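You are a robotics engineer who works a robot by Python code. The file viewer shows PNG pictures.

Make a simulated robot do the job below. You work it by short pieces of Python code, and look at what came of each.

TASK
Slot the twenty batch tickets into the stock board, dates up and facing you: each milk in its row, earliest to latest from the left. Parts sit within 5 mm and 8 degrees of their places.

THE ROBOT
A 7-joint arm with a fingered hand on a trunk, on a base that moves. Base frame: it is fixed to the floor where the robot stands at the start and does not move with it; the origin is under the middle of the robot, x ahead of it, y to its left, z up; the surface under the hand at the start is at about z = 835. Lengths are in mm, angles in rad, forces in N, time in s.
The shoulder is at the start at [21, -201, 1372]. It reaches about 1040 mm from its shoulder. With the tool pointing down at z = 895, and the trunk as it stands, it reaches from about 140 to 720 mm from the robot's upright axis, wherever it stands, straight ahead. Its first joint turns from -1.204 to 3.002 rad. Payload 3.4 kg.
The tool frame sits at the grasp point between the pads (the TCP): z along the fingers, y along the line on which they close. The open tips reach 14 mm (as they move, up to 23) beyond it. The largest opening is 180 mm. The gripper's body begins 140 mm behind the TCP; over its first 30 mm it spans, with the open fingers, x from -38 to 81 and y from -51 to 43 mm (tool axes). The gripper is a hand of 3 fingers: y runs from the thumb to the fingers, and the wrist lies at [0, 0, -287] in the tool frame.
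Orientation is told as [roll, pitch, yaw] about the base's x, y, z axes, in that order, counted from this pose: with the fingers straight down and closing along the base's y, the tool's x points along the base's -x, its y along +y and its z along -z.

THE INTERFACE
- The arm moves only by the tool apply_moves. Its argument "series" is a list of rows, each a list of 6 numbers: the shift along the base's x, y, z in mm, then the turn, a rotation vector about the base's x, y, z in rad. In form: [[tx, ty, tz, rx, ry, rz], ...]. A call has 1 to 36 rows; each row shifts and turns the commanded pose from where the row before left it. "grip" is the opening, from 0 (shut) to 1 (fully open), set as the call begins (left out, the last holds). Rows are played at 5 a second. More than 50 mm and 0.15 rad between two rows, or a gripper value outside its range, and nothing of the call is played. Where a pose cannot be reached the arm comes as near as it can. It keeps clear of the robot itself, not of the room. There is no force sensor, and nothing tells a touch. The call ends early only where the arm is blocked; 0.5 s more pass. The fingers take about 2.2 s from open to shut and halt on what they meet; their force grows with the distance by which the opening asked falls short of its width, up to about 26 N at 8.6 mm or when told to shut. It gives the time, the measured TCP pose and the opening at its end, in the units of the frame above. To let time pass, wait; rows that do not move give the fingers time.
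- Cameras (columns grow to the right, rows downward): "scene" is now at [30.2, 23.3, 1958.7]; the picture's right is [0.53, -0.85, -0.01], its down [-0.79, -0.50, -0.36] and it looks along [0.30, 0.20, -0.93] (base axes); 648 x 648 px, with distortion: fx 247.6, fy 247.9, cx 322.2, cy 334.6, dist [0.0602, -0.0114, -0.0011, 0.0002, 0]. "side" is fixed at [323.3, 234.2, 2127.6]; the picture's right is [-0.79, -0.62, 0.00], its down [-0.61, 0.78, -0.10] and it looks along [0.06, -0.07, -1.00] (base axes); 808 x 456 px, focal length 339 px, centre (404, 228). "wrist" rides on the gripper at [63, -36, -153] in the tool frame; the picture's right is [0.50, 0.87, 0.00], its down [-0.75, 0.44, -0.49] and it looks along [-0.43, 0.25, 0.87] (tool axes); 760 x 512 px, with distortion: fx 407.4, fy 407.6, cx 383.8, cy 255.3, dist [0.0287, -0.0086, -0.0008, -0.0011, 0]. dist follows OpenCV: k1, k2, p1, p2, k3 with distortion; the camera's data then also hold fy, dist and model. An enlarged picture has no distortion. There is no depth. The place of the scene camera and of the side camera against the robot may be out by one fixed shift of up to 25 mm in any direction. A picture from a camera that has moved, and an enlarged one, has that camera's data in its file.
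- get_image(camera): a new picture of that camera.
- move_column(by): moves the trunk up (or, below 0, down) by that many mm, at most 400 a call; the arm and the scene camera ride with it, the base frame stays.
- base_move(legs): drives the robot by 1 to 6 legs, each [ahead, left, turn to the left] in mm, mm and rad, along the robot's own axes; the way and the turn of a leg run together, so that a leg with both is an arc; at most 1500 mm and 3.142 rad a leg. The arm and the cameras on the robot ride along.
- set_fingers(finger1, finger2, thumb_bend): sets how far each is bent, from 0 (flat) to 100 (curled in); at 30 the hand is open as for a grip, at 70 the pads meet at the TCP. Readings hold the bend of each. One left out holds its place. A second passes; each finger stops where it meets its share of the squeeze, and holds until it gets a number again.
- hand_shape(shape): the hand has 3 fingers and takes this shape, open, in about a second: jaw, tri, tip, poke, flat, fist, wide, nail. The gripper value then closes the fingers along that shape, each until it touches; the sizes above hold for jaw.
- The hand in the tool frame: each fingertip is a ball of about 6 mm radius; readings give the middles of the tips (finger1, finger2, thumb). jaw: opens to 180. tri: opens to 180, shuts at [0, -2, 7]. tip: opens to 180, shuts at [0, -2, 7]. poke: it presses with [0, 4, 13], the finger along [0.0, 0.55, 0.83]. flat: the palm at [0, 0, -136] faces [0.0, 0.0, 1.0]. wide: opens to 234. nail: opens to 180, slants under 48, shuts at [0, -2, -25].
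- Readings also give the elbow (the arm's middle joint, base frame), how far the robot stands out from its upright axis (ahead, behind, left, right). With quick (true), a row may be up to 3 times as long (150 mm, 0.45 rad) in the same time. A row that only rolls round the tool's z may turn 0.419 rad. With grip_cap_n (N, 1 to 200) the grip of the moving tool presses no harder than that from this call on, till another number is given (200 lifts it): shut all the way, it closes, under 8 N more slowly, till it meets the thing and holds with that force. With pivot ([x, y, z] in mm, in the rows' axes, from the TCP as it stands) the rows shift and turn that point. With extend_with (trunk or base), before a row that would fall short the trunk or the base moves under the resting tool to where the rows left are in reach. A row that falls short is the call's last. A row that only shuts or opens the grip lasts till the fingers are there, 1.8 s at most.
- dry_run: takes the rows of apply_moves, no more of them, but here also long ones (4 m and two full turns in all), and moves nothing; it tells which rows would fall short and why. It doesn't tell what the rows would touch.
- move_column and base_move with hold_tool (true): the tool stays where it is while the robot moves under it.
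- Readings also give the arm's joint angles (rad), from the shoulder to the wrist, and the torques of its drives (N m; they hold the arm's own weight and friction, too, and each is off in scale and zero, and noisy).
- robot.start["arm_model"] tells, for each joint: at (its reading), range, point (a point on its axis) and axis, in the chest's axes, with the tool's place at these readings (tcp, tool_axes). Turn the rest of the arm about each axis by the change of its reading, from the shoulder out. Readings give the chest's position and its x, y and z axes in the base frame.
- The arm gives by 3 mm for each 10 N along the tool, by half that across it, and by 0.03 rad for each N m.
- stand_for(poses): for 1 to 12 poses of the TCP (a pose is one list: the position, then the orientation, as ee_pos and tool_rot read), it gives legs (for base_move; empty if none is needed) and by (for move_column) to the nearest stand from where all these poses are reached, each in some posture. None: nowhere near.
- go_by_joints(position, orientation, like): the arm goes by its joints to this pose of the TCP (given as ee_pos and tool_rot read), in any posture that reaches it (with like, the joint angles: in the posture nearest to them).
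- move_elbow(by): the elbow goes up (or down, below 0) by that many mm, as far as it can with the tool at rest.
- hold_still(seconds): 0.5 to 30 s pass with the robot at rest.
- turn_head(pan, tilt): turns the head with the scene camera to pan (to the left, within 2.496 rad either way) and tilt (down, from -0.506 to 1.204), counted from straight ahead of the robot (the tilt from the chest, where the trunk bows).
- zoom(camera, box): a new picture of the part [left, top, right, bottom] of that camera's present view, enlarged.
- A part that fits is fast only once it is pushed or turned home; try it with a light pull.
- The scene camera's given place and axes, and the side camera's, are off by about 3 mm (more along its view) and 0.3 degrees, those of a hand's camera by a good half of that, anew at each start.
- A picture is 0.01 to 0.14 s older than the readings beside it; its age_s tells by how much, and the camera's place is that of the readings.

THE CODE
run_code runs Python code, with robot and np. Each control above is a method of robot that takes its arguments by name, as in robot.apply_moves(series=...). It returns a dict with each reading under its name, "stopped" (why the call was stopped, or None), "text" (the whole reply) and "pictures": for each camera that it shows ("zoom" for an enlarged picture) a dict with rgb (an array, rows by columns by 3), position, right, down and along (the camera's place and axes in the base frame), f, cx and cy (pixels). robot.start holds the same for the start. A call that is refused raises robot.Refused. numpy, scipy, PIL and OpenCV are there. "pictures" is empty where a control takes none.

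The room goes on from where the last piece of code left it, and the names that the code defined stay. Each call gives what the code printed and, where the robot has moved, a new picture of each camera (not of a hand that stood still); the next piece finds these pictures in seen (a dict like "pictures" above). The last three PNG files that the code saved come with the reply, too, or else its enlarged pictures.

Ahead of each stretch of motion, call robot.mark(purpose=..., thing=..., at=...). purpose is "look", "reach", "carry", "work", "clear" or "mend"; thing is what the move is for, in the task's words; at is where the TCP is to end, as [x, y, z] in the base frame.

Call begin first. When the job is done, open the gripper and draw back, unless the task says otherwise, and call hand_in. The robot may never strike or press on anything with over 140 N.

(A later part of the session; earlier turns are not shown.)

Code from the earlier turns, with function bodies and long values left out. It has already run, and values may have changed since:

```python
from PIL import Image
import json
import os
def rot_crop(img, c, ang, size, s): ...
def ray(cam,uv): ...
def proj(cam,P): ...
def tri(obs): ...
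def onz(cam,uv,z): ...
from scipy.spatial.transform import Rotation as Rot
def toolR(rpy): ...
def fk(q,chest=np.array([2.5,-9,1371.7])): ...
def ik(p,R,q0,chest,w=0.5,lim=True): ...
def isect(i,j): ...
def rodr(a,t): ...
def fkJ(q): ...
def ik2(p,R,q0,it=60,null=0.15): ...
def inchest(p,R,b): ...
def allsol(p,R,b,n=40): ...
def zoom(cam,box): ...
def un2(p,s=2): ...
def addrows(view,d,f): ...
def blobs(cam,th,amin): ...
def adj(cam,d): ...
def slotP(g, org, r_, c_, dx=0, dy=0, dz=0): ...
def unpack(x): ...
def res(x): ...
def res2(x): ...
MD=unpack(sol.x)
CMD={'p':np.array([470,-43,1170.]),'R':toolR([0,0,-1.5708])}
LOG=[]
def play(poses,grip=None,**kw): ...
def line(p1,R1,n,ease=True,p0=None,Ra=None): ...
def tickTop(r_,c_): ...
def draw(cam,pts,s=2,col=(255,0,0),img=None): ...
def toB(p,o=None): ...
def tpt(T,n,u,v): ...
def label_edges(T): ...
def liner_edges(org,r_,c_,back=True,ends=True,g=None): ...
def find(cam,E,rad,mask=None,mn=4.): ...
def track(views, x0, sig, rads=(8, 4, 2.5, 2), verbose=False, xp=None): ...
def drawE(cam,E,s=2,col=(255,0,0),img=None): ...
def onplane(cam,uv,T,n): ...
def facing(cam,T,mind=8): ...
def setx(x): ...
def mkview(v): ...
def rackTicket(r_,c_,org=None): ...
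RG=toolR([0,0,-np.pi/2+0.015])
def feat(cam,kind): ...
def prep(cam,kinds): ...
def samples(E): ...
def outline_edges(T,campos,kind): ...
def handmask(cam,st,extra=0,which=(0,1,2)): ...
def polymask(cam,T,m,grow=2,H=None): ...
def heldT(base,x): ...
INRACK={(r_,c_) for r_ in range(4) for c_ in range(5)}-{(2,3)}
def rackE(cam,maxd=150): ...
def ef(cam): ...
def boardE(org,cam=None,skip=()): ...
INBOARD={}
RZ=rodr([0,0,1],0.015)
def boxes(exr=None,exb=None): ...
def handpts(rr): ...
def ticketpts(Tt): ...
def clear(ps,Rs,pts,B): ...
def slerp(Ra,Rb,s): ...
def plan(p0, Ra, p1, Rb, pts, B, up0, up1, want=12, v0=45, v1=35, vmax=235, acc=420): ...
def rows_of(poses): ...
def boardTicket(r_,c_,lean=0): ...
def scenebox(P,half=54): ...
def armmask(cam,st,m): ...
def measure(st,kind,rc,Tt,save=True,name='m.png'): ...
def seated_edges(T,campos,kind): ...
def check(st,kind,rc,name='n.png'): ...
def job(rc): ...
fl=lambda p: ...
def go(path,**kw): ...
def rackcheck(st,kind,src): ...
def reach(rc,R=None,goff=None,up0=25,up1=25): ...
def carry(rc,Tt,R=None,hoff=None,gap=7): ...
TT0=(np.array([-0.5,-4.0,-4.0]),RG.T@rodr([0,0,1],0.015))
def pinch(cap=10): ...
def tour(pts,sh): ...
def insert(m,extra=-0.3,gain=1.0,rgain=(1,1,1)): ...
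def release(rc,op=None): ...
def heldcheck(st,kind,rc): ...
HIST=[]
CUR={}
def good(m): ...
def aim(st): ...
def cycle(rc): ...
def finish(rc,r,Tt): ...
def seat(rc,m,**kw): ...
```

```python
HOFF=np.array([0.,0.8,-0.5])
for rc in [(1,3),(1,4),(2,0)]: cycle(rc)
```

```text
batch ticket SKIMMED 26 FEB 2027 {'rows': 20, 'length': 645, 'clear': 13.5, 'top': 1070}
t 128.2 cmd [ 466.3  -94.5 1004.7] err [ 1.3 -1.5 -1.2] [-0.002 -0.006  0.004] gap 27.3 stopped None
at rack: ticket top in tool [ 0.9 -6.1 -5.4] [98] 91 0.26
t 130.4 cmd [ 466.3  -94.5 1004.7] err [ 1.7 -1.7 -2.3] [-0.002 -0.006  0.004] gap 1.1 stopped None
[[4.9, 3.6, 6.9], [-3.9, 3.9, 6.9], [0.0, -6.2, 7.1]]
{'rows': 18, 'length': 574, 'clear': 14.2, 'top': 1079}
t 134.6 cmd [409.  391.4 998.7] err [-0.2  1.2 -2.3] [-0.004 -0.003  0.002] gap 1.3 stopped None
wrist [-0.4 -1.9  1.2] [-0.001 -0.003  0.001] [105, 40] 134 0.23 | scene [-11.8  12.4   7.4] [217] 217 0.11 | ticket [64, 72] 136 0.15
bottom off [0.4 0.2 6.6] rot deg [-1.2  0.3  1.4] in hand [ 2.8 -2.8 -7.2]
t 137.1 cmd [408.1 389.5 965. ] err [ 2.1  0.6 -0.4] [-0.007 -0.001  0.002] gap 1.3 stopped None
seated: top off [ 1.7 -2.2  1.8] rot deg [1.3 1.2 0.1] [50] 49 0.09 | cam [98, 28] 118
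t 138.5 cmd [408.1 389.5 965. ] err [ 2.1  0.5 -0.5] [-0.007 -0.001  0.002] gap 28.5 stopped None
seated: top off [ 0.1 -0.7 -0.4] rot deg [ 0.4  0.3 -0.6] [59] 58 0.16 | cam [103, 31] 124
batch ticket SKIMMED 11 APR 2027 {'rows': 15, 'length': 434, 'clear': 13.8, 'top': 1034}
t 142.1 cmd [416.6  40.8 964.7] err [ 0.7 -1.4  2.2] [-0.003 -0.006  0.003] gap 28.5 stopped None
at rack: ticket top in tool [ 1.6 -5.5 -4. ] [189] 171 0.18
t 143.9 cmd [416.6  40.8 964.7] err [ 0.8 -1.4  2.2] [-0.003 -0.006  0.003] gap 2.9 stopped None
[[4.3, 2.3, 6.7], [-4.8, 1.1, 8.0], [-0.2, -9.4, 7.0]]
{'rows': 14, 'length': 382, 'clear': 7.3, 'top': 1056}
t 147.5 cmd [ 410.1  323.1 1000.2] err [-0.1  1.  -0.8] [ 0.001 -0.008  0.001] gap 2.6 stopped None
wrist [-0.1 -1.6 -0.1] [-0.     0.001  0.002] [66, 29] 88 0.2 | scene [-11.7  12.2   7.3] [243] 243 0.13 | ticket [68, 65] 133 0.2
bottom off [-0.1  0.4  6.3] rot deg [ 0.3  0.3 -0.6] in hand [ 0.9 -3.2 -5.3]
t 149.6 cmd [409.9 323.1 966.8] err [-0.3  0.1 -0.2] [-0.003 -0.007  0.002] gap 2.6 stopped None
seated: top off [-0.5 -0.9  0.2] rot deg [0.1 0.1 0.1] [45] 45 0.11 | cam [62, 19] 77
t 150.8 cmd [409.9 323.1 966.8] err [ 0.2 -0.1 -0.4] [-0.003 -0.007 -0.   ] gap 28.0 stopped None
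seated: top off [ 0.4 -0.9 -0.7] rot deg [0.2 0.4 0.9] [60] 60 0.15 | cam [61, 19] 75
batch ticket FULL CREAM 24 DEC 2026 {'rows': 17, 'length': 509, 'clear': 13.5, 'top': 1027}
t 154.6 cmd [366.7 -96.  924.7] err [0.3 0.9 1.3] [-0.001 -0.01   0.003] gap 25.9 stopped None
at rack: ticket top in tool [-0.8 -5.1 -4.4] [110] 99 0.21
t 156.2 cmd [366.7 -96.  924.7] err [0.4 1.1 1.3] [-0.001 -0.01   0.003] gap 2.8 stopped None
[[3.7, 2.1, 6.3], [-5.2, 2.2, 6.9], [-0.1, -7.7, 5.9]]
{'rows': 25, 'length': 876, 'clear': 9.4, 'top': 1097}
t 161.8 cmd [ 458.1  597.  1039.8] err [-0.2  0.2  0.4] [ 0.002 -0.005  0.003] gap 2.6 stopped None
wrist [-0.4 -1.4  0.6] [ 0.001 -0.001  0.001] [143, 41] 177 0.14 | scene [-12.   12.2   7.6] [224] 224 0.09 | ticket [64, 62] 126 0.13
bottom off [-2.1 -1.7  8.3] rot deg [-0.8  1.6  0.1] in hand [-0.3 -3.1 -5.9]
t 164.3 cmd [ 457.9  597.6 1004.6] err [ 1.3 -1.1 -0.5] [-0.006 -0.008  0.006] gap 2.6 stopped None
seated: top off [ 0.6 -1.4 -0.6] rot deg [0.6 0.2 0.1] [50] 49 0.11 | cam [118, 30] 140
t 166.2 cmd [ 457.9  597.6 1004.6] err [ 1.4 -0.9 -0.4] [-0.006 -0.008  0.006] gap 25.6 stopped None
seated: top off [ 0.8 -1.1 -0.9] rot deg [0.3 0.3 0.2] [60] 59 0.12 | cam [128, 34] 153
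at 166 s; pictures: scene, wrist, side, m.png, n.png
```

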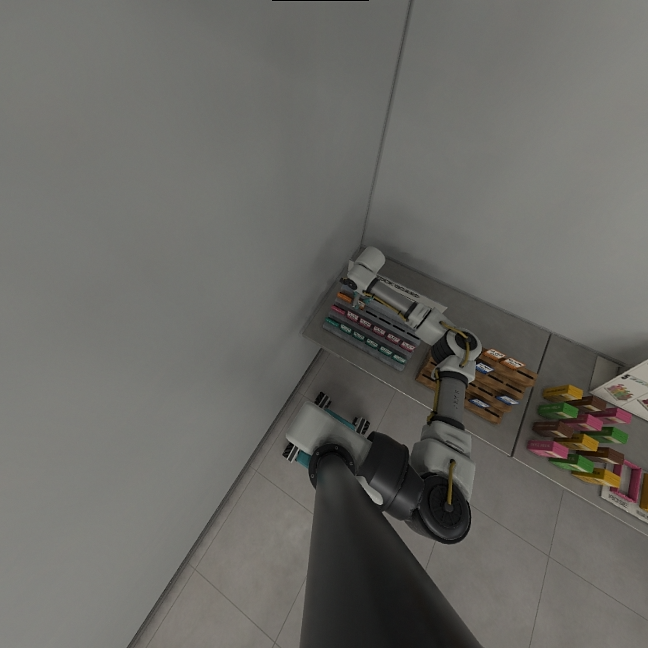

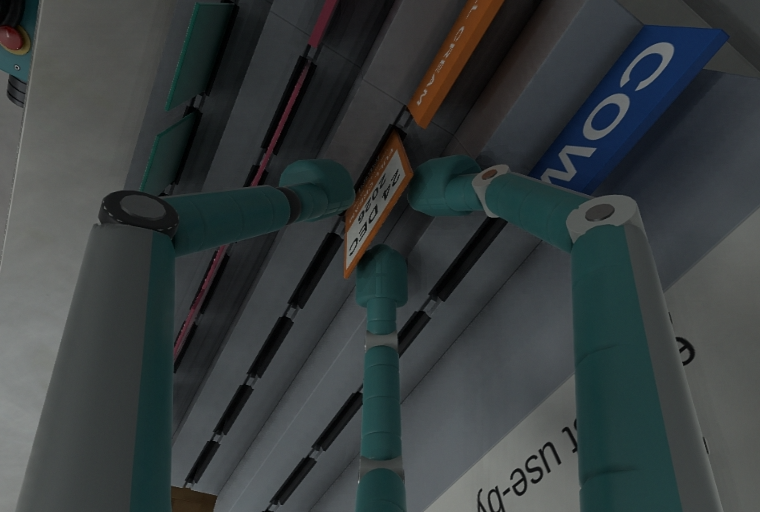

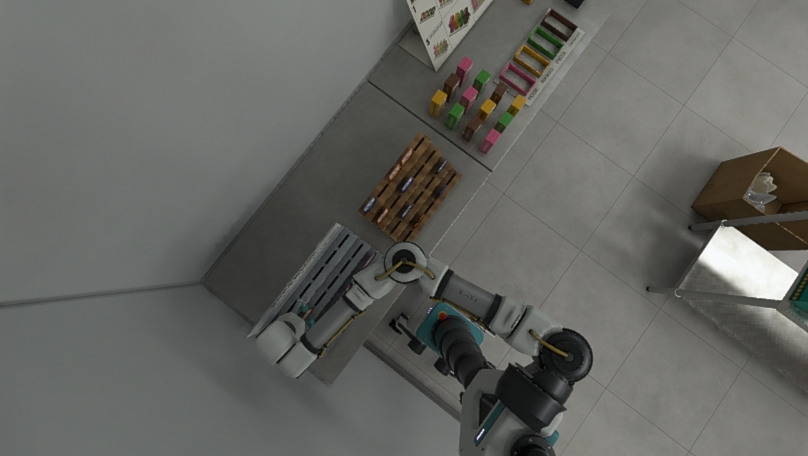

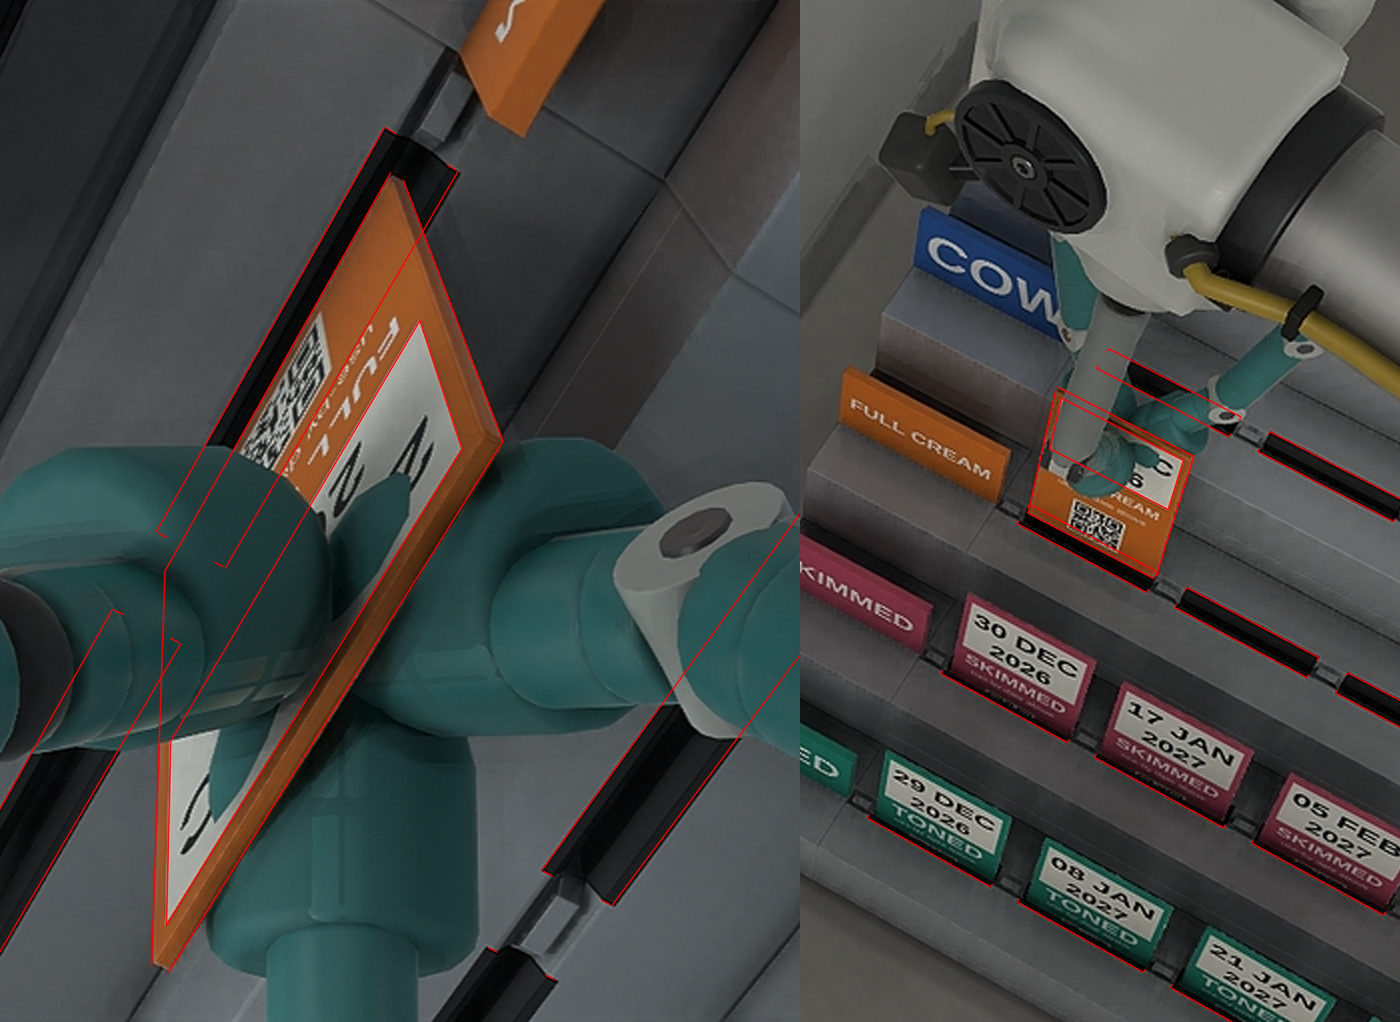

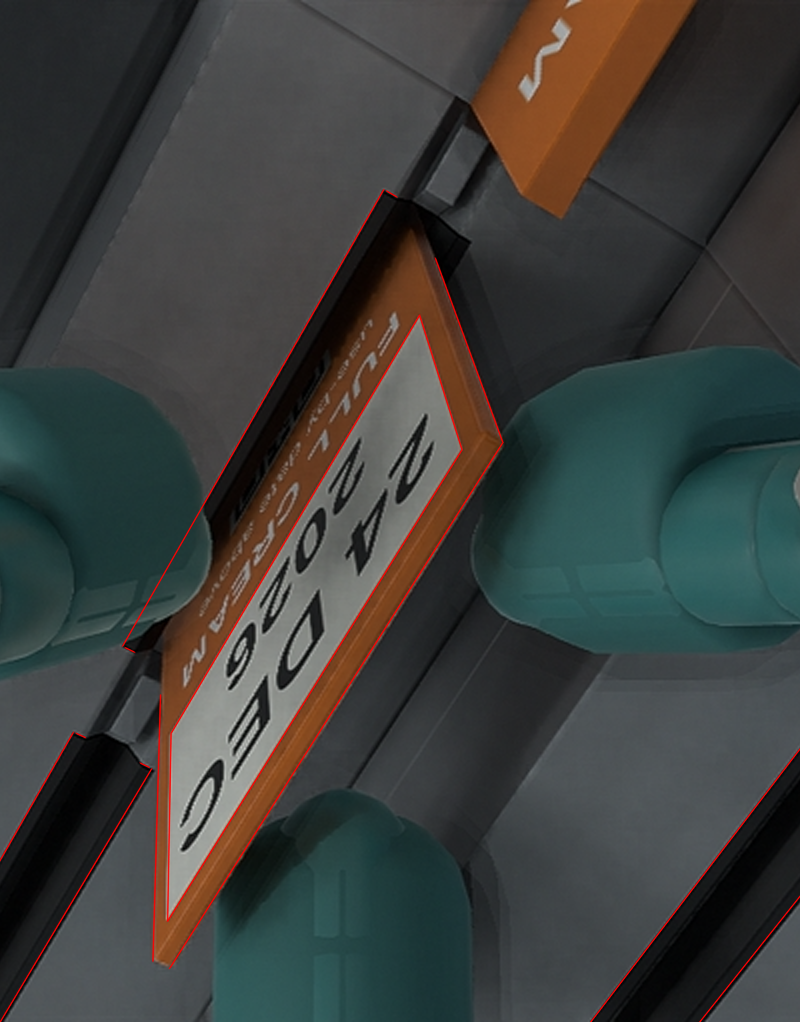

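```python
GOFF=np.array([3.7,1.0,-6.0])
for rc in [(2,1),(2,2),(2,3),(2,4)]: cycle(rc)
```

```text
batch ticket FULL CREAM 31 DEC 2026 {'rows': 17, 'length': 505, 'clear': 14.7, 'top': 1077}
t 170.1 cmd [ 466.   177.5 1004.7] err [ 0.7  1.  -1.4] [-0.001 -0.005  0.004] gap 25.6 stopped None
at rack: ticket top in tool [-1.  -5.  -7.4] [180] 174 0.19
t 172.4 cmd [ 466.   177.5 1004.7] err [0.8 1.  1. ] [-0.001 -0.005  0.004] gap 1.2 stopped None
[[3.9, 3.4, 6.4], [-5.2, 4.2, 7.4], [0.5, -5.2, 7.1]]
{'rows': 15, 'length': 431, 'clear': 15.8, 'top': 1087}
t 176.3 cmd [ 459.2  529.1 1036.8] err [ 0.7 -3.5  1.4] [-0.004 -0.005  0.004] gap 1.4 stopped None
wrist [-1.5 -0.7  1.1] [-0.001 -0.001  0.   ] [142, 43] 174 0.17 | scene [-11.9  12.2   7.7] [234] 234 0.09 | ticket [64, 74] 138 0.14
bottom off [ 3.3 -3.9  6.7] rot deg [-0.2 -2.1 -0.4] in hand [-0.  -3.  -5.6]
t 178.6 cmd [ 458.7  532.7 1002.9] err [ 0.5 -0.7  0.2] [ 0.    -0.01  -0.002] gap 1.0 stopped None
seated: top off [-1.4  1.2  0.3] rot deg [ 0.2 -0.8 -0.3] [46] 46 0.14 | cam [133, 26] 153
t 179.8 cmd [ 458.7  532.7 1002.9] err [ 0.2 -0.8 -0.1] [ 0.    -0.01  -0.002] gap 28.4 stopped None
seated: top off [-2.8  1.2  0.4] rot deg [ 0.5 -1.9 -0.1] [60] 60 0.16 | cam [140, 28] 161
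batch ticket FULL CREAM 14 FEB 2027 {'rows': 19, 'length': 582, 'clear': 13.0, 'top': 1107}
t 184.0 cmd [ 520.    42.3 1044.7] err [ 1.7 -2.2  0.4] [-0.002 -0.007  0.006] gap 28.4 stopped None
at rack: ticket top in tool [ 3.  -6.9 -5.7] [175] 170 0.21
t 185.9 cmd [ 520.    42.3 1044.7] err [ 2.  -1.   0.7] [-0.002 -0.007  0.006] gap 1.7 stopped None
[[3.5, 1.4, 7.1], [-5.2, 2.9, 7.3], [0.0, -8.3, 6.7]]
{'rows': 16, 'length': 506, 'clear': 14.5, 'top': 1121}
t 189.8 cmd [ 460.2  459.2 1038.5] err [ 1.9 -1.8 -0. ] [-0.003 -0.004  0.005] gap 2.2 stopped None
wrist [-1.3 -1.4  0.7] [-0.001 -0.003  0.002] [102, 43] 134 0.17 | scene [-11.8  12.1   7.5] [245] 244 0.1 | ticket [67, 73] 140 0.13
bottom off [ 0.4 -4.6  6.4] rot deg [-0.9  0.7 -0.3] in hand [ 1.1 -3.4 -5.5]
t 192.1 cmd [ 458.7  462.5 1005. ] err [ 0.9  1.  -0.6] [-0.007 -0.003  0.001] gap 2.2 stopped None
seated: top off [-0.3  0.7 -3.6] rot deg [-1.3 -0.2  0.1] [40] 40 0.17 | cam [127, 33] 154
t 193.3 cmd [ 458.7  462.5 1005. ] err [ 1.1  1.3 -0.7] [-0.007 -0.003  0.001] gap 28.1 stopped None
seated: top off [ 2.7  0.5 -1.3] rot deg [0.2 2.  0.1] [60] 58 0.14 | cam [125, 36] 153
batch ticket FULL CREAM 09 MAR 2027 {'rows': 16, 'length': 463, 'clear': 13.9, 'top': 1059}
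t 197.0 cmd [358.9 107.9 924.7] err [ 0.5 -0.8 -0.9] [-0.002 -0.006  0.007] gap 28.4 stopped None
at rack: ticket top in tool [ 1.5 -4.1 -6.8] [168] 157 0.27
t 198.7 cmd [358.9 107.9 924.7] err [ 0.5 -1.  -1. ] [-0.002 -0.006  0.007] gap 0.4 stopped None
[[4.7, 4.4, 7.2], [-3.9, 3.3, 7.4], [0.7, -8.0, 7.0]]
{'rows': 14, 'length': 403, 'clear': 15.1, 'top': 1080}
t 202.0 cmd [ 460.8  391.9 1037.2] err [ 0.6 -0.3 -1.5] [-0.003 -0.009  0.006] gap 1.0 stopped None
wrist [-1.2 -2.1  0.8] [-0. -0. -0.] [70, 42] 101 0.19 | scene [-11.7  12.3   7.4] [240] 240 0.09 | ticket [68, 72] 140 0.15
bottom off [ 0.9 -1.9  5.4] rot deg [-0.7  0.6 -0.9] in hand [ 1.9 -1.3 -7.1]
t 203.8 cmd [ 459.   392.9 1004.7] err [-0.5  0.4 -0.6] [ 0.001 -0.     0.002] gap 1.0 stopped None
seated: top off [-0.8  0.5  1. ] rot deg [ 0.1 -0.1 -0. ] [48] 48 0.11 | cam [74, 26] 93
t 205.2 cmd [ 459.   392.9 1004.7] err [-0.5  0.2 -0.7] [ 0.001 -0.     0.002] gap 26.2 stopped None
seated: top off [-1.8  0.3 -0.1] rot deg [ 0.3 -1.2 -0.5] [60] 60 0.15 | cam [77, 27] 96
batch ticket FULL CREAM 03 APR 2027 {'rows': 17, 'length': 511, 'clear': 14.3, 'top': 1105}
t 209.1 cmd [ 520.9  -25.7 1044.7] err [ 1.9 -0.6  0.1] [ 0.001 -0.005  0.004] gap 26.3 stopped None
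at rack: ticket top in tool [ 1.7 -6.3 -6.1] [128] 128 0.23
t 210.8 cmd [ 520.9  -25.7 1044.7] err [ 0.5  0.1 -0.1] [ 0.001 -0.005  0.004] gap 0.7 stopped None
[[4.8, 2.9, 6.5], [-4.7, 2.7, 7.9], [0.0, -6.7, 7.3]]
{'rows': 15, 'length': 437, 'clear': 15.2, 'top': 1116}
t 214.4 cmd [ 462.2  323.8 1038. ] err [-0.1 -0.3  0.3] [ 0.    -0.002  0.001] gap 0.6 stopped None
wrist [-2.  -1.1  0.5] [-0.001  0.    -0.   ] [46, 29] 68 0.17 | scene [-11.6  12.1   7.5] [226] 226 0.08 | ticket [71, 69] 139 0.21
bottom off [ 1.7 -1.2  6.8] rot deg [0.8 0.1 1.2] in hand [-0.4  0.2 -6.2]
t 216.4 cmd [ 460.3  326.1 1004.2] err [ 1.3  0.5 -0.3] [ 0.001 -0.009  0.002] gap 0.6 stopped None
seated: top off [-0.1  0.  -0.5] rot deg [ 0.3 -0.2  0.2] [50] 50 0.1 | cam [47, 17] 61
t 217.8 cmd [ 460.3  326.1 1004.2] err [ 1.2  0.5 -0.6] [ 0.001 -0.009  0.002] gap 28.4 stopped None
seated: top off [ 0.8  0.  -0.5] rot deg [0.2 0.4 0.2] [60] 60 0.13 | cam [47, 17] 60
at 218 s; pictures: scene, wrist, side, m.png, n.png
```

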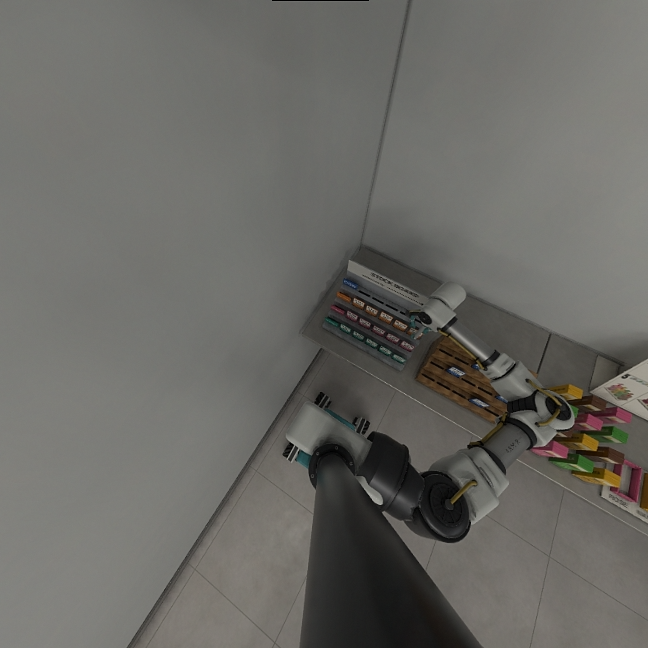

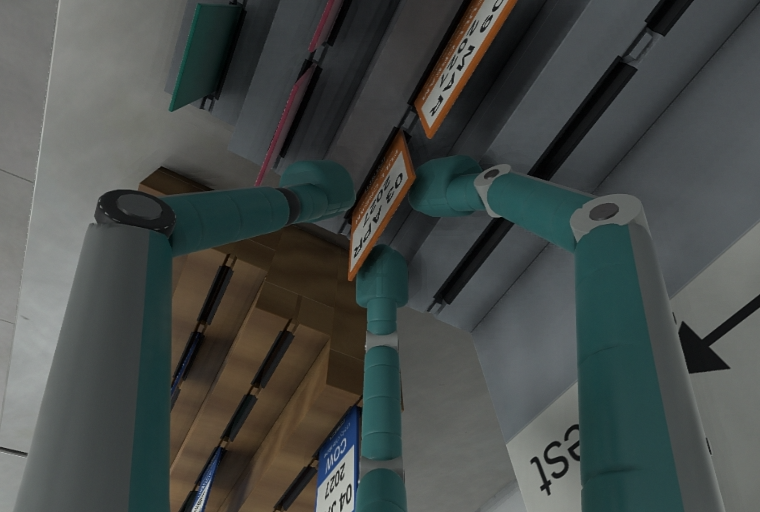

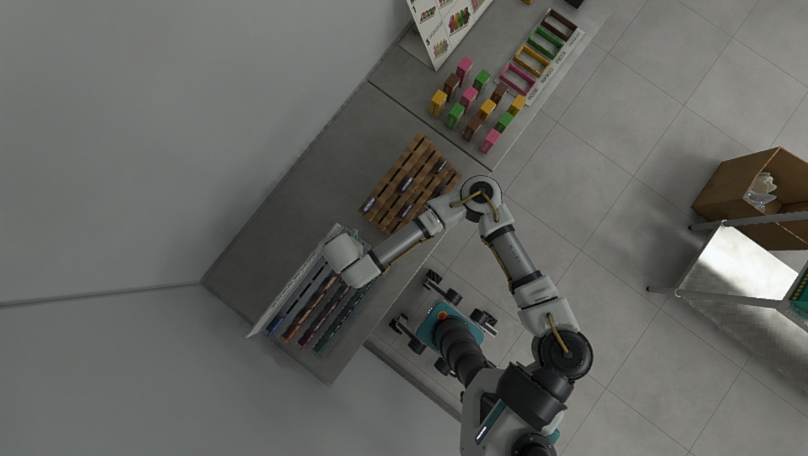

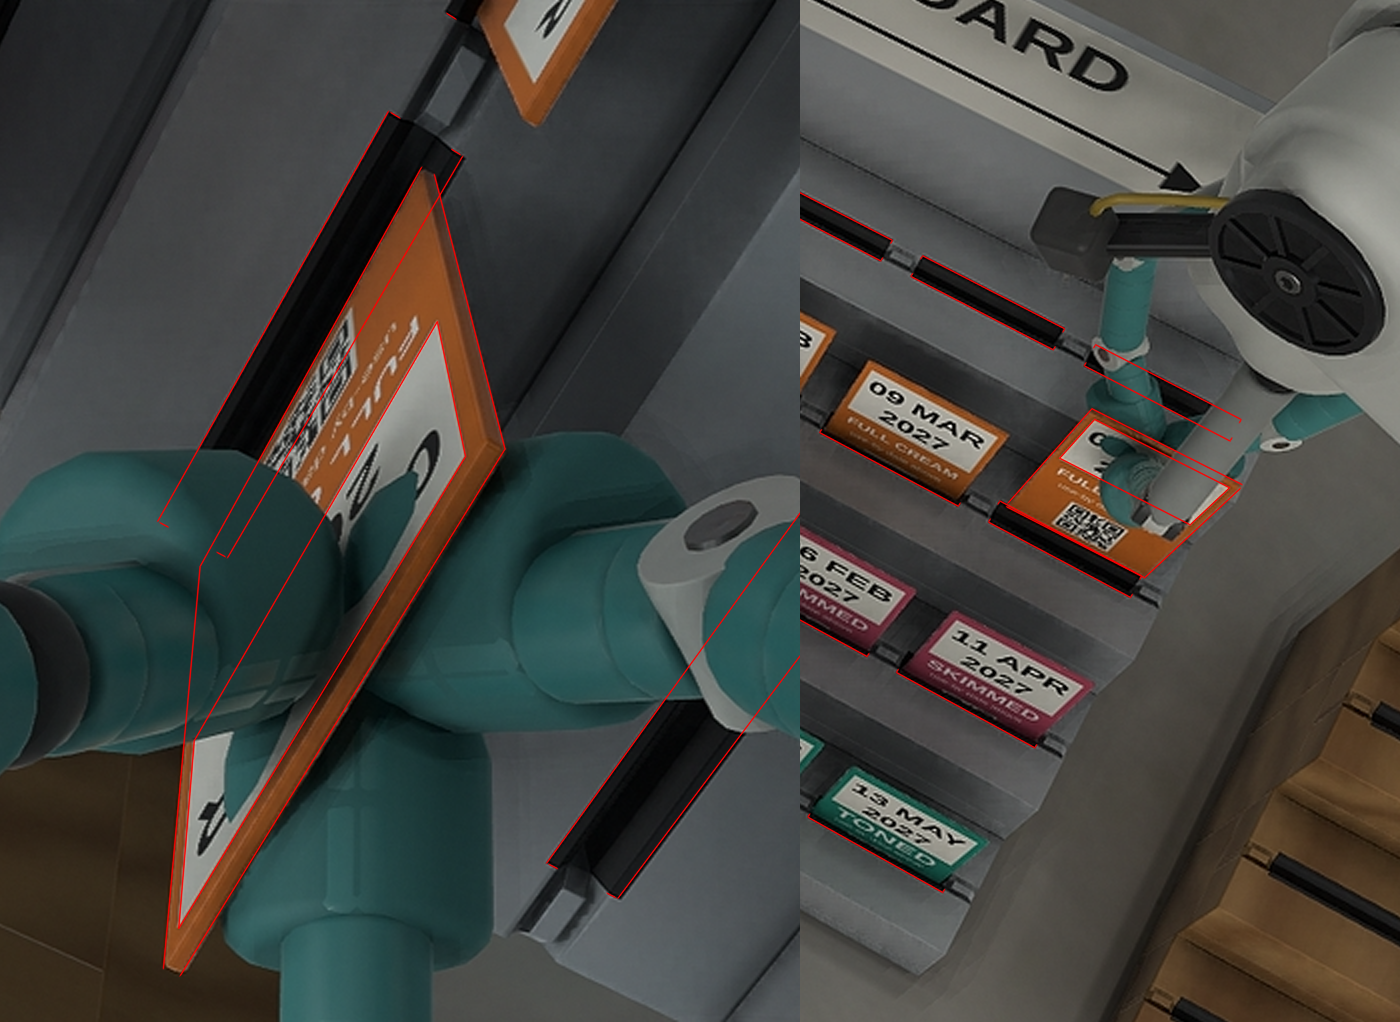

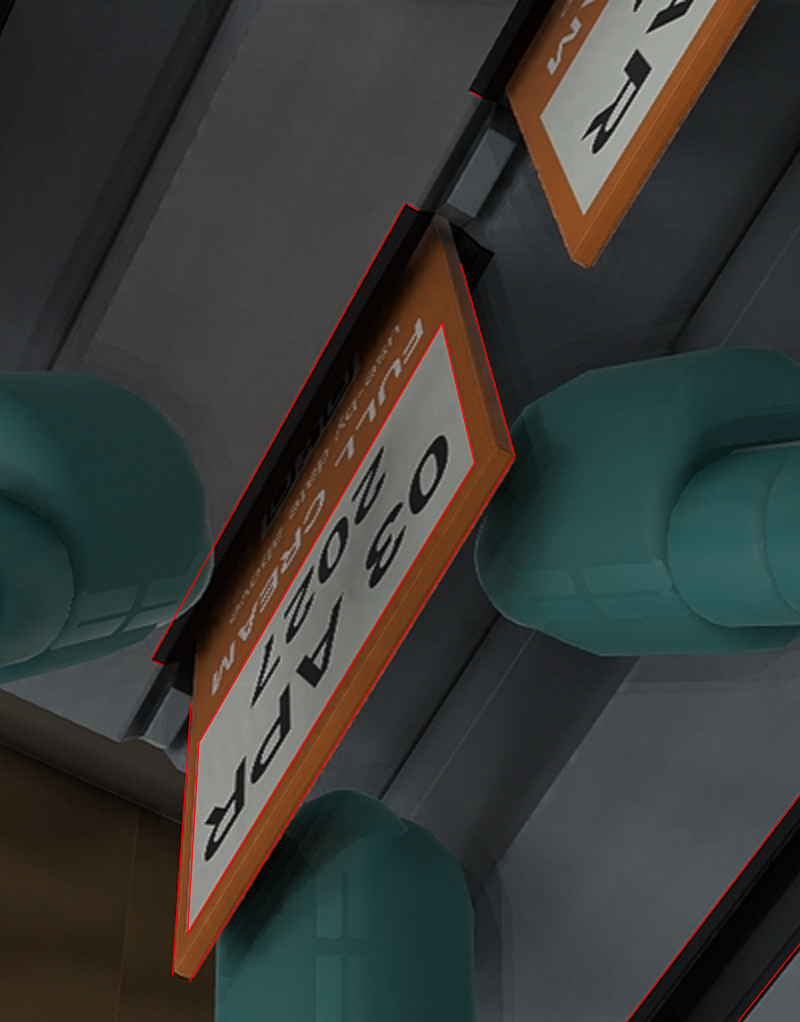

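```python
PIN=np.array([0,-3.6,7.]); Bx=boxes()
def tiltR(t): return rodr([0,0,1],0.015)@rodr([0,1,0],-t)@rodr([0,0,1],-0.015)@RG
for t in (0,.15,.2,.25,.28,.31,.35,.4):
    R=tiltR(t); p=boardTicket(3,2)[0]-[0,0,11]-R@PIN
    ps=np.array([p+[0,0,z] for z in (0,15,35)]); Rs=np.array([R]*3)
    print(t,'shut',clear(ps,Rs,handpts(7),Bx).round(1),'open',clear(ps,Rs,handpts(20),Bx).round(1))
# check sign face from the present wrist view
st=CUR['r']; wa=prep(zoom('wrist',[380,100,760,512]),('dark',)); Ea=boardE(MD['board'],wa,skip=INBOARD)
xw,iw,_=track([(lambda x:adj(wa,x),lambda x:Ea,handmask(wa,st,1.5))],np.zeros(6),[2]*3+[.004]*3,rads=(7,4,2)); wc=adj(wa,xw)
f=lambda x,y,z: slotP(MD['g'],MD['board'],3,2,x,y,z)
E=[(f(24.5,-174,0),f(24.5,100,0)),(f(24.5,-174,0),f(24.5,-174,137)),(f(24.5,-174,137),f(24.5,-50,137))]
Image.fromarray(drawE(wc,Ea+E,s=1.5)).save('a.png')
```

```text
0 shut [-12.2 -11.8  -5.9] open [-11.4 -11.4  -9.5]
0.15 shut [-6.7 -2.8  0. ] open [-9.1 -5.5 -3.6]
0.2 shut [-2.4  1.   2.1] open [-4.8 -2.5 -2.5]
0.25 shut [2.  3.6 3.6] open [-1.4 -1.4 -1.4]
0.28 shut [4.3 4.3 4.3] open [-0.8 -0.8 -0.8]
0.31 shut [4.9 4.9 4.9] open [-0.1 -0.1 -0.1]
0.35 shut [5.7 5.7 5.7] open [0.8 0.8 0.8]
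0.4 shut [6.8 6.8 6.8] open [1.9 1.9 1.9]
at 218 s; pictures: a.png
```

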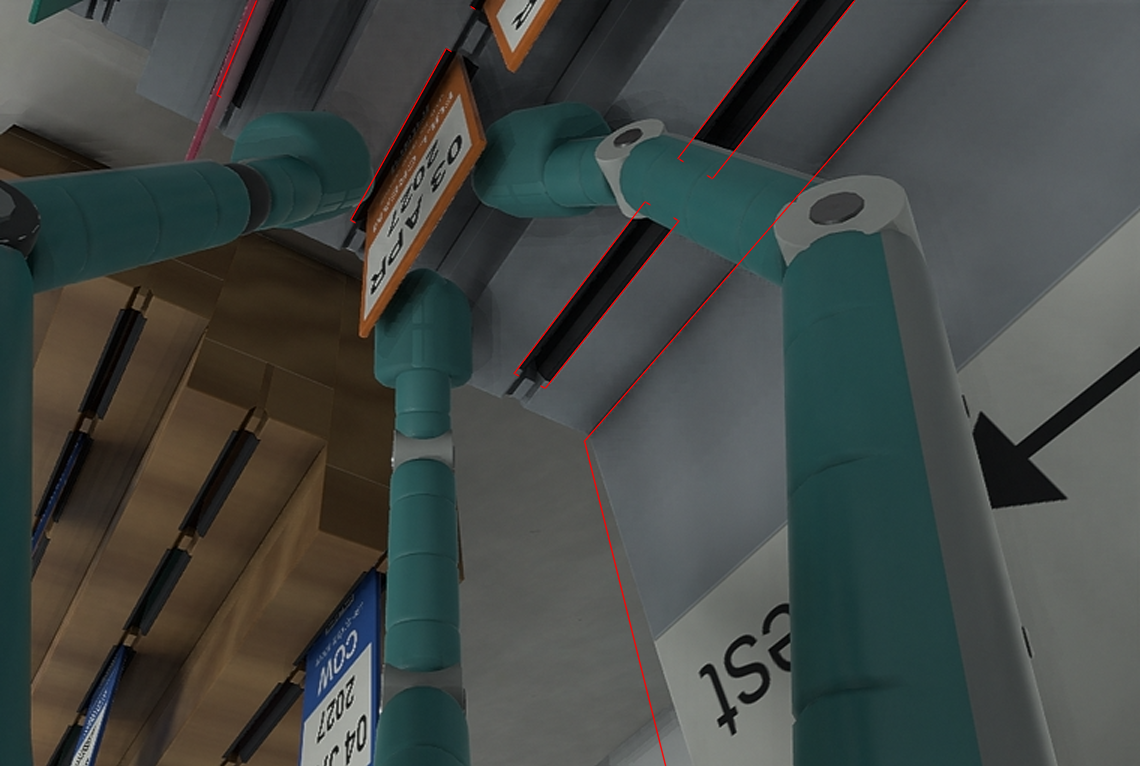

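```python
TILT=0.31; RTl=tiltR(TILT)
def tgoff(R): return np.array([0.2,1.0,-12.0])-R@PIN
def pinchframe(Tin):   # ticket top relative to the pinch point, in level axes (ahead, left, up)
    return RTl@(Tin[0]-PIN)
rc=(3,0); kind,src,name=job(rc); CUR.clear()
r=reach(rc,R=RTl,goff=tgoff(RTl),up0=25,up1=27); print(r['joint angles'])
Tin,wa=rackcheck(r,kind,src); CUR.update(r=r,Tin=Tin); d=pinchframe(Tin); print('top from pinch',d.round(1))
assert abs(d[0])<3.5 and abs(d[1])<4 and 7<d[2]<16
r=pinch(); CUR.update(r=r)
Image.fromarray(zoom('wrist',[250,60,540,290])['rgb']).save('a.png')
```

```text
batch ticket COW 27 DEC 2026 {'rows': 17, 'length': 514, 'clear': 13.1, 'top': 1066}
t 221.6 cmd [411.8 -95.2 966.5] err [-1.  -0.5 -1.3] [-0.004 -0.003  0.003] gap 28.6 stopped None
[1.051, 1.497, -1.424, 2.002, 1.176, -0.986, 0.613]
at rack: ticket top in tool [ 0.2  0.9 -4.6] [109] 98 0.25
top from pinch [ 0.8  0.2 12.4]
t 223.3 cmd [411.8 -95.2 966.5] err [-1.  -0.5 -1.1] [-0.003 -0.008  0.002] gap 1.6 stopped None
[[5.8, 3.0, 8.0], [-5.2, 3.8, 7.8], [0.2, -10.4, 6.8]]
at 223 s; pictures: scene, wrist, side, a.png
```

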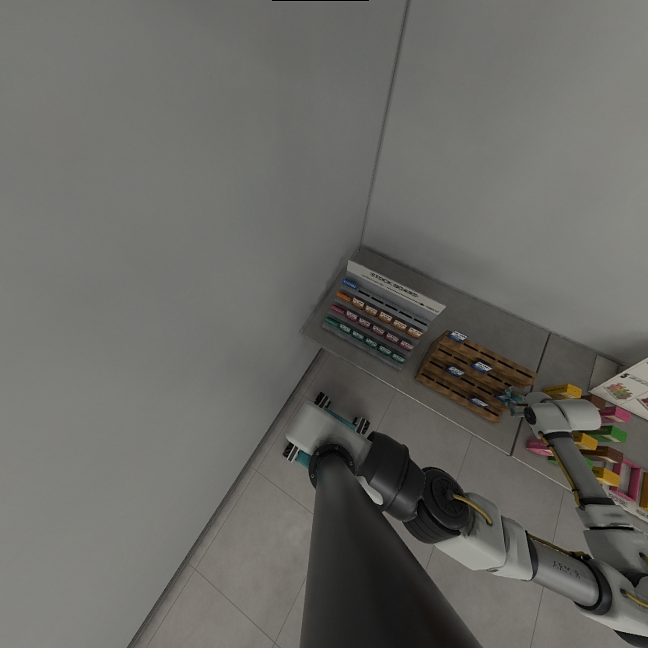

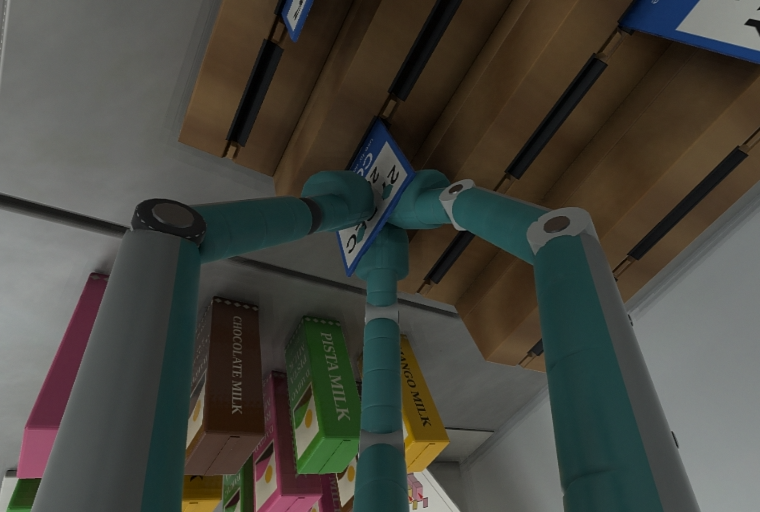

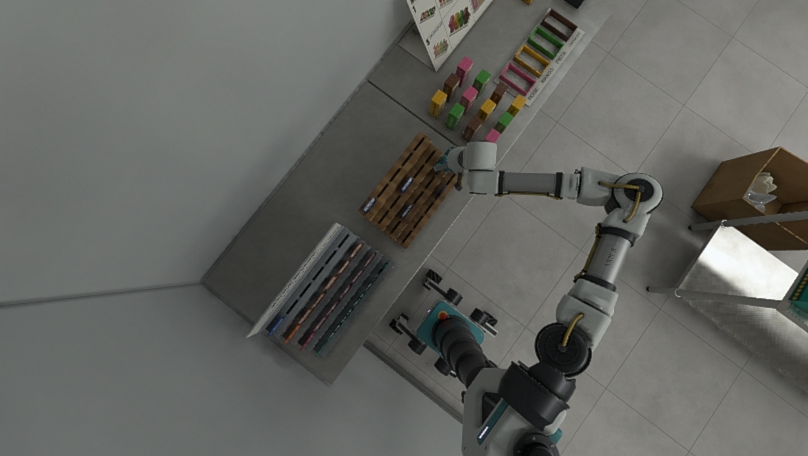

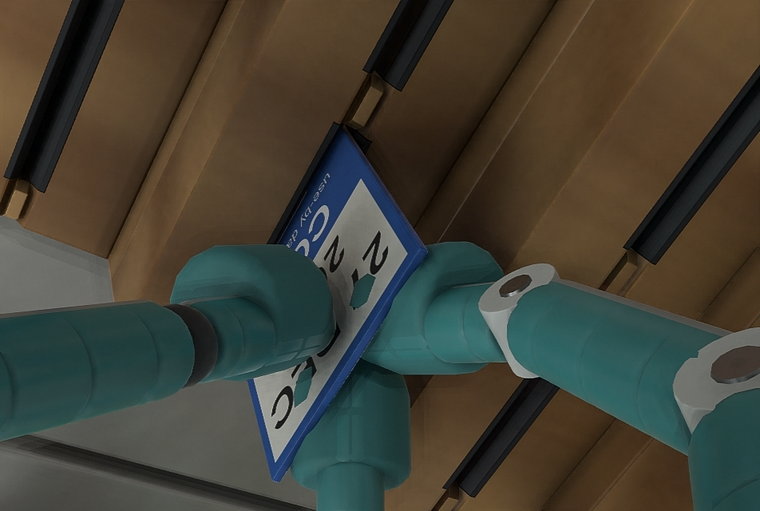

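```python
Tt=(Tin[0].copy(),RTl.T@rackTicket(*src)[1]); INRACK.discard(src)
Tal=(np.array([0,-3.8,-5.]),TT0[1])
via=np.array([497,245,1160.])
path,inf=plan(CMD['p'],CMD['R'],via,RTl,np.vstack([handpts(8),ticketpts(Tt),ticketpts(Tal)[[0,1,4,5,8,9]]]),boxes(),36,0); print(inf)
print(np.array([p for p,_ in path]).round(0).tolist())
def inhand(st,kind,Tt,name='h.png'):
    w=prep(zoom('wrist',[250,60,540,290]),('white',kind)); Rt=toolR(st['tool_rot']); mw=handmask(w,st,which=(2,)); best=None
    piv=np.array(st['ee_pos'])+Rt@PIN; T0=(np.array(st['ee_pos'])+Rt@Tt[0],Rt@Tt[1])
    for a in (0.04,0,-.04,-.08,-.13,-.18,-.24,-.3):
        Q=rodr([0,1,0],a); T1=(piv+Q@(T0[0]-piv),Q@T0[1]); ef=lambda x: outline_edges(heldT(T1,x),w['position'],kind)+label_edges(heldT(T1,x))
        xt,it,F=track([(lambda x:w,ef,mw)],np.zeros(6),[2,2,2,.04,.04,.04],rads=(12,6,3,2))
        if best is None or it['inl']>best[1]['inl']: best=(heldT(T1,xt),it)
    T,it=best; print('held: rot deg',np.degrees(Rot.from_matrix(T[1]@RZ.T).as_rotvec()).round(1),'top in tool',(Rt.T@(T[0]-st['ee_pos'])).round(1),it['n'],it['inl'],it['med'])
    Image.fromarray(drawE(w,outline_edges(T,w['position'],kind)+label_edges(T),s=1.5)).save(name)
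    return (Rt.T@(T[0]-st['ee_pos']),Rt.T@T[1])
```

```text
{'rows': 15, 'length': 464, 'clear': 5.2, 'top': 1185}
[[412.0, -95.0, 975.0], [412.0, -95.0, 989.0], [412.0, -95.0, 1003.0], [409.0, -88.0, 1025.0], [408.0, -60.0, 1053.0], [413.0, -24.0, 1079.0], [422.0, 14.0, 1103.0], [433.0, 52.0, 1125.0], [445.0, 90.0, 1145.0], [458.0, 130.0, 1164.0], [472.0, 170.0, 1179.0], [484.0, 206.0, 1185.0], [493.0, 232.0, 1180.0], [497.0, 244.0, 1167.0], [497.0, 245.0, 1160.0]]
at 223 s; pictures: none, as the robot has not moved
```

```python
p0=CMD['p'].copy()
P=np.array([p0+[0,0,8],p0+[0,0,22],p0+[0,0,37],[409,-90,1025],[408,-66,1056],[414,-30,1084],[424,10,1106],[437,53,1122],[451,97,1134],[465,141,1141],[478,184,1144],[488,218,1143],[493,238,1141],[495,245,1140]],float)
pts=np.vstack([handpts(8),ticketpts(Tt),ticketpts(Tal)[[0,1,4,5,8,9]]])
f=np.array([P[i]+(P[i+1]-P[i])*s for i in range(2,len(P)-1) for s in (0,.25,.5,.75)])
print(clear(f,np.array([RTl]*len(f)),pts,boxes()).round(0))
robot.mark(purpose='carry',thing=name,at=fl(boardTicket(*rc)[0]-RTl@Tt[0]))
r=go([(p,RTl) for p in P]); print(r['fingertips'])
Th=inhand(r,kind,Tt)
```

```text
[ 4.  5.  6.  6.  7.  7. 12. 19. 26. 32. 39. 35. 28. 22. 20. 19. 21. 22. 25. 28. 32. 35. 37. 39. 41. 37. 31. 28. 25. 23. 20. 18. 17. 15. 14. 13. 13. 12. 12.
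 11. 12. 13. 14. 15.]
t 226.5 cmd [ 495.  245. 1140.] err [ 2.3 -1.7 -0.9] [-0.006 -0.004  0.001] gap 2.9 stopped None
[[4.7, 1.8, 7.6], [-2.5, 2.2, 7.1], [0.2, -7.8, 6.0]]
held: rot deg [ 1.  -8.8  1.4] top in tool [ 1.4 -3.3 -5.6] [64] 62 0.1
at 227 s; pictures: scene, wrist, side, h.png
```

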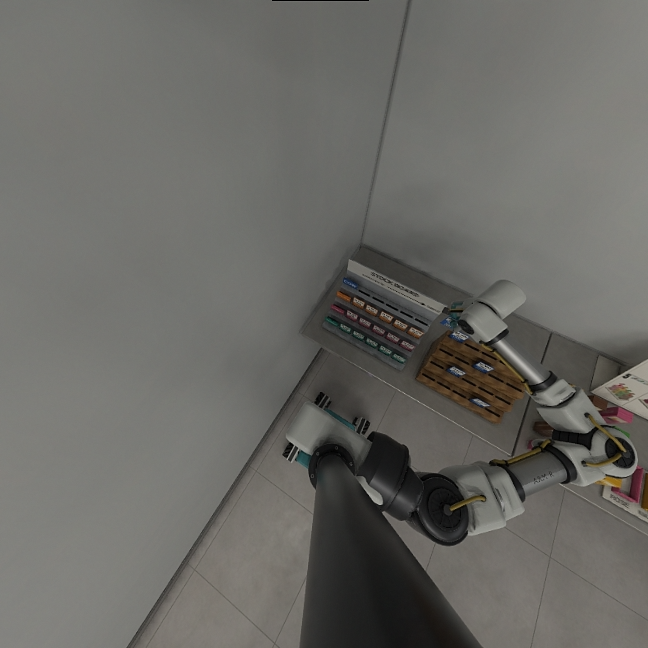

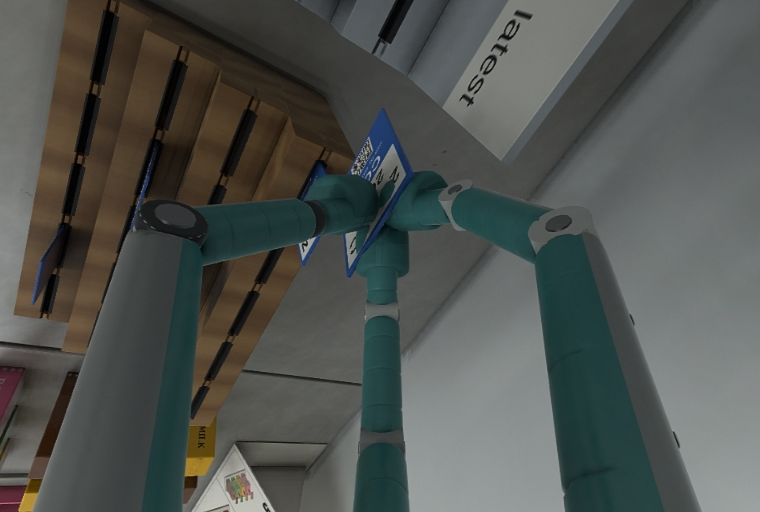

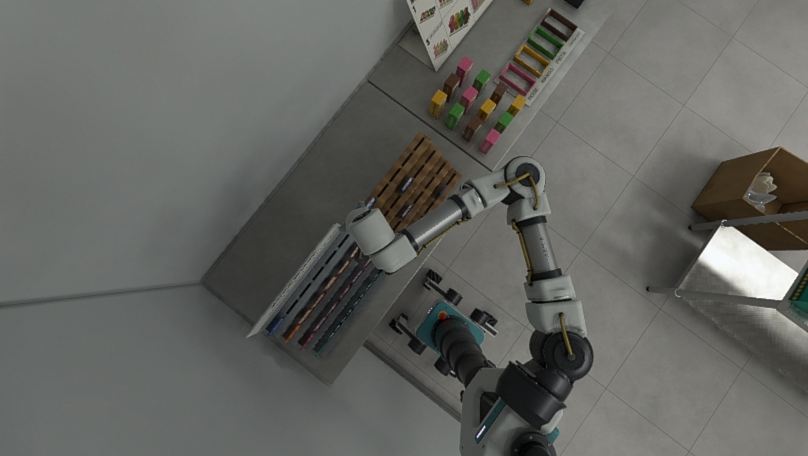

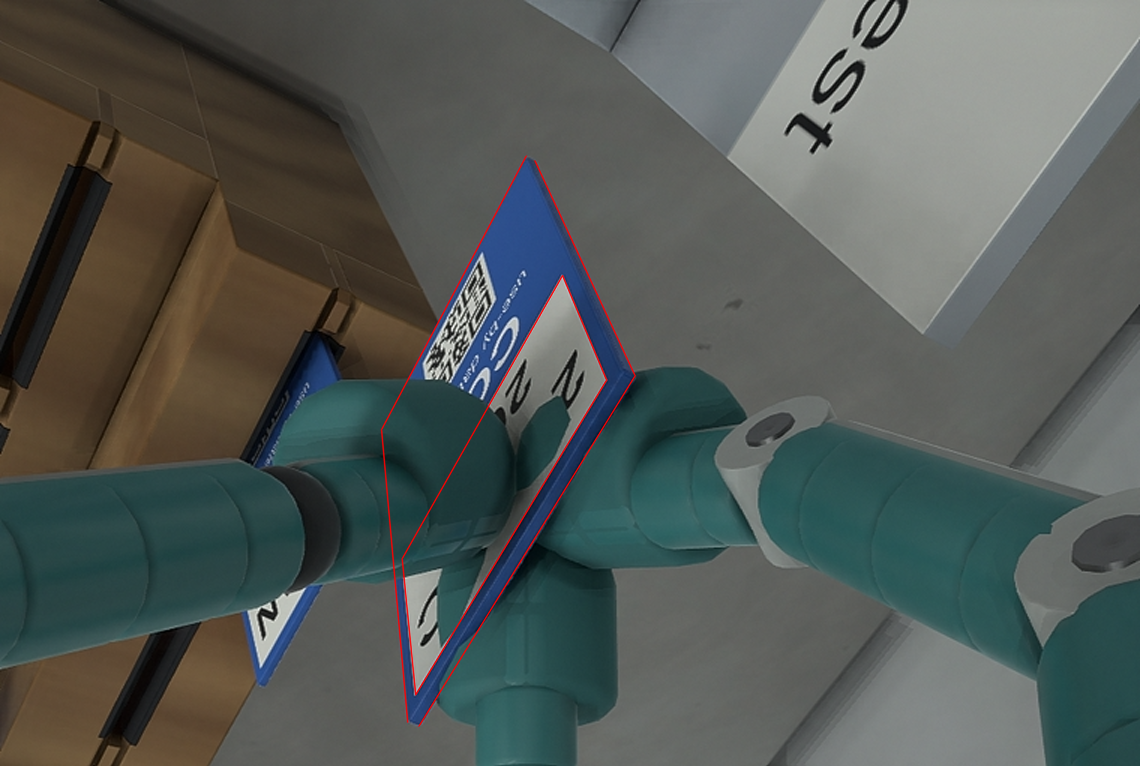

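```python
def levelR(Tt,tilt):   # hand pose with this lean that makes the held ticket's edge level and along the slot
    R=tiltR(tilt); u=R@Tt[1][:,1]; v=RZ[:,1]; ax=np.cross(u,v)
    return Rot.from_rotvec(ax).as_matrix()@R
def carry2(rc,Tt,up0,gap=7,Talt=()):
    kind,src,name=job(rc); INRACK.discard(src); R=levelR(Tt,TILT)
    hov=slotP(MD['g'],MD['board'],*rc)+[0,0,gap]-R@tpt(Tt,0,0,86)+HOFF
    pts=np.vstack([handpts(8),ticketpts(Tt)]+[ticketpts(t)[[0,1,4,5,8,9]] for t in Talt])
    path,inf=plan(CMD['p'],CMD['R'],hov,R,pts,boxes(),up0,9); print(inf)
    return path,inf,hov
path,inf,hov=carry2(rc,Th,0)
p0=CMD['p'].copy(); R1=path[-1][1]
ys=[9,35,75,120,165,210,255,295,325,343,hov[1]-p0[1],hov[1]-p0[1],hov[1]-p0[1]]; zs=[0,0,.02,.06,.11,.18,.27,.38,.5,.64,.8,.95,1]
P=np.array([[p0[0]+(hov[0]-p0[0])*y/ys[-1],p0[1]+y,p0[2]+(hov[2]-p0[2])*z] for y,z in zip(ys,zs)]); Rs=slerp(CMD['R'],R1,np.clip(np.arange(1,14)/9,0,1))
print(P.round(0).tolist()); cl=clear(P,Rs,np.vstack([handpts(8),ticketpts(Th)]),boxes()); print(cl.round(1)); assert cl.min()>5
robot.mark(purpose='carry',thing=name,at=fl(boardTicket(*rc)[0]-RTl@Tt[0]))
r=go(list(zip(P,Rs))); CUR.update(r=r); print(r['fingertips'])
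Th=inhand(r,kind,Th); m=measure(r,kind,rc,Th); os.remove('h.png')
```

```text
{'rows': 13, 'length': 400, 'clear': 12.0, 'top': 1173}
[[495.0, 254.0, 1140.0], [495.0, 280.0, 1140.0], [496.0, 320.0, 1139.0], [496.0, 365.0, 1136.0], [496.0, 410.0, 1133.0], [497.0, 455.0, 1129.0], [497.0, 500.0, 1124.0], [498.0, 540.0, 1117.0], [498.0, 570.0, 1110.0], [498.0, 588.0, 1101.0], [498.0, 596.0, 1092.0], [498.0, 596.0, 1083.0], [498.0, 596.0, 1079.0]]
[26.2 25.  23.7 21.9 20.1 18.4 16.4 14.7 13.9 13.5  8.2  8.2  5.5]
t 229.6 cmd [ 498.1  596.  1079.5] err [1.2 0.1 1. ] [-0.004 -0.005  0.006] gap 2.9 stopped None
[[4.7, 1.8, 7.6], [-2.5, 2.2, 7.1], [0.2, -7.8, 6.0]]
held: rot deg [-0.2 -9.1  0.5] top in tool [ 0.8 -4.  -5.1] [59] 58 0.08
wrist [-0.5 -1.8  1.3] [ 0.001 -0.003  0.002] [98, 14] 110 0.14 | scene [-12.   12.    8.2] [144] 144 0.04 | ticket [59, 11] 62 0.12
bottom off [ 1.5 -1.5  9.1] rot deg [-0.2 -9.3  0.6] in hand [ 0.9 -4.1 -5.8]
at 230 s; pictures: scene, wrist, side, m.png
```

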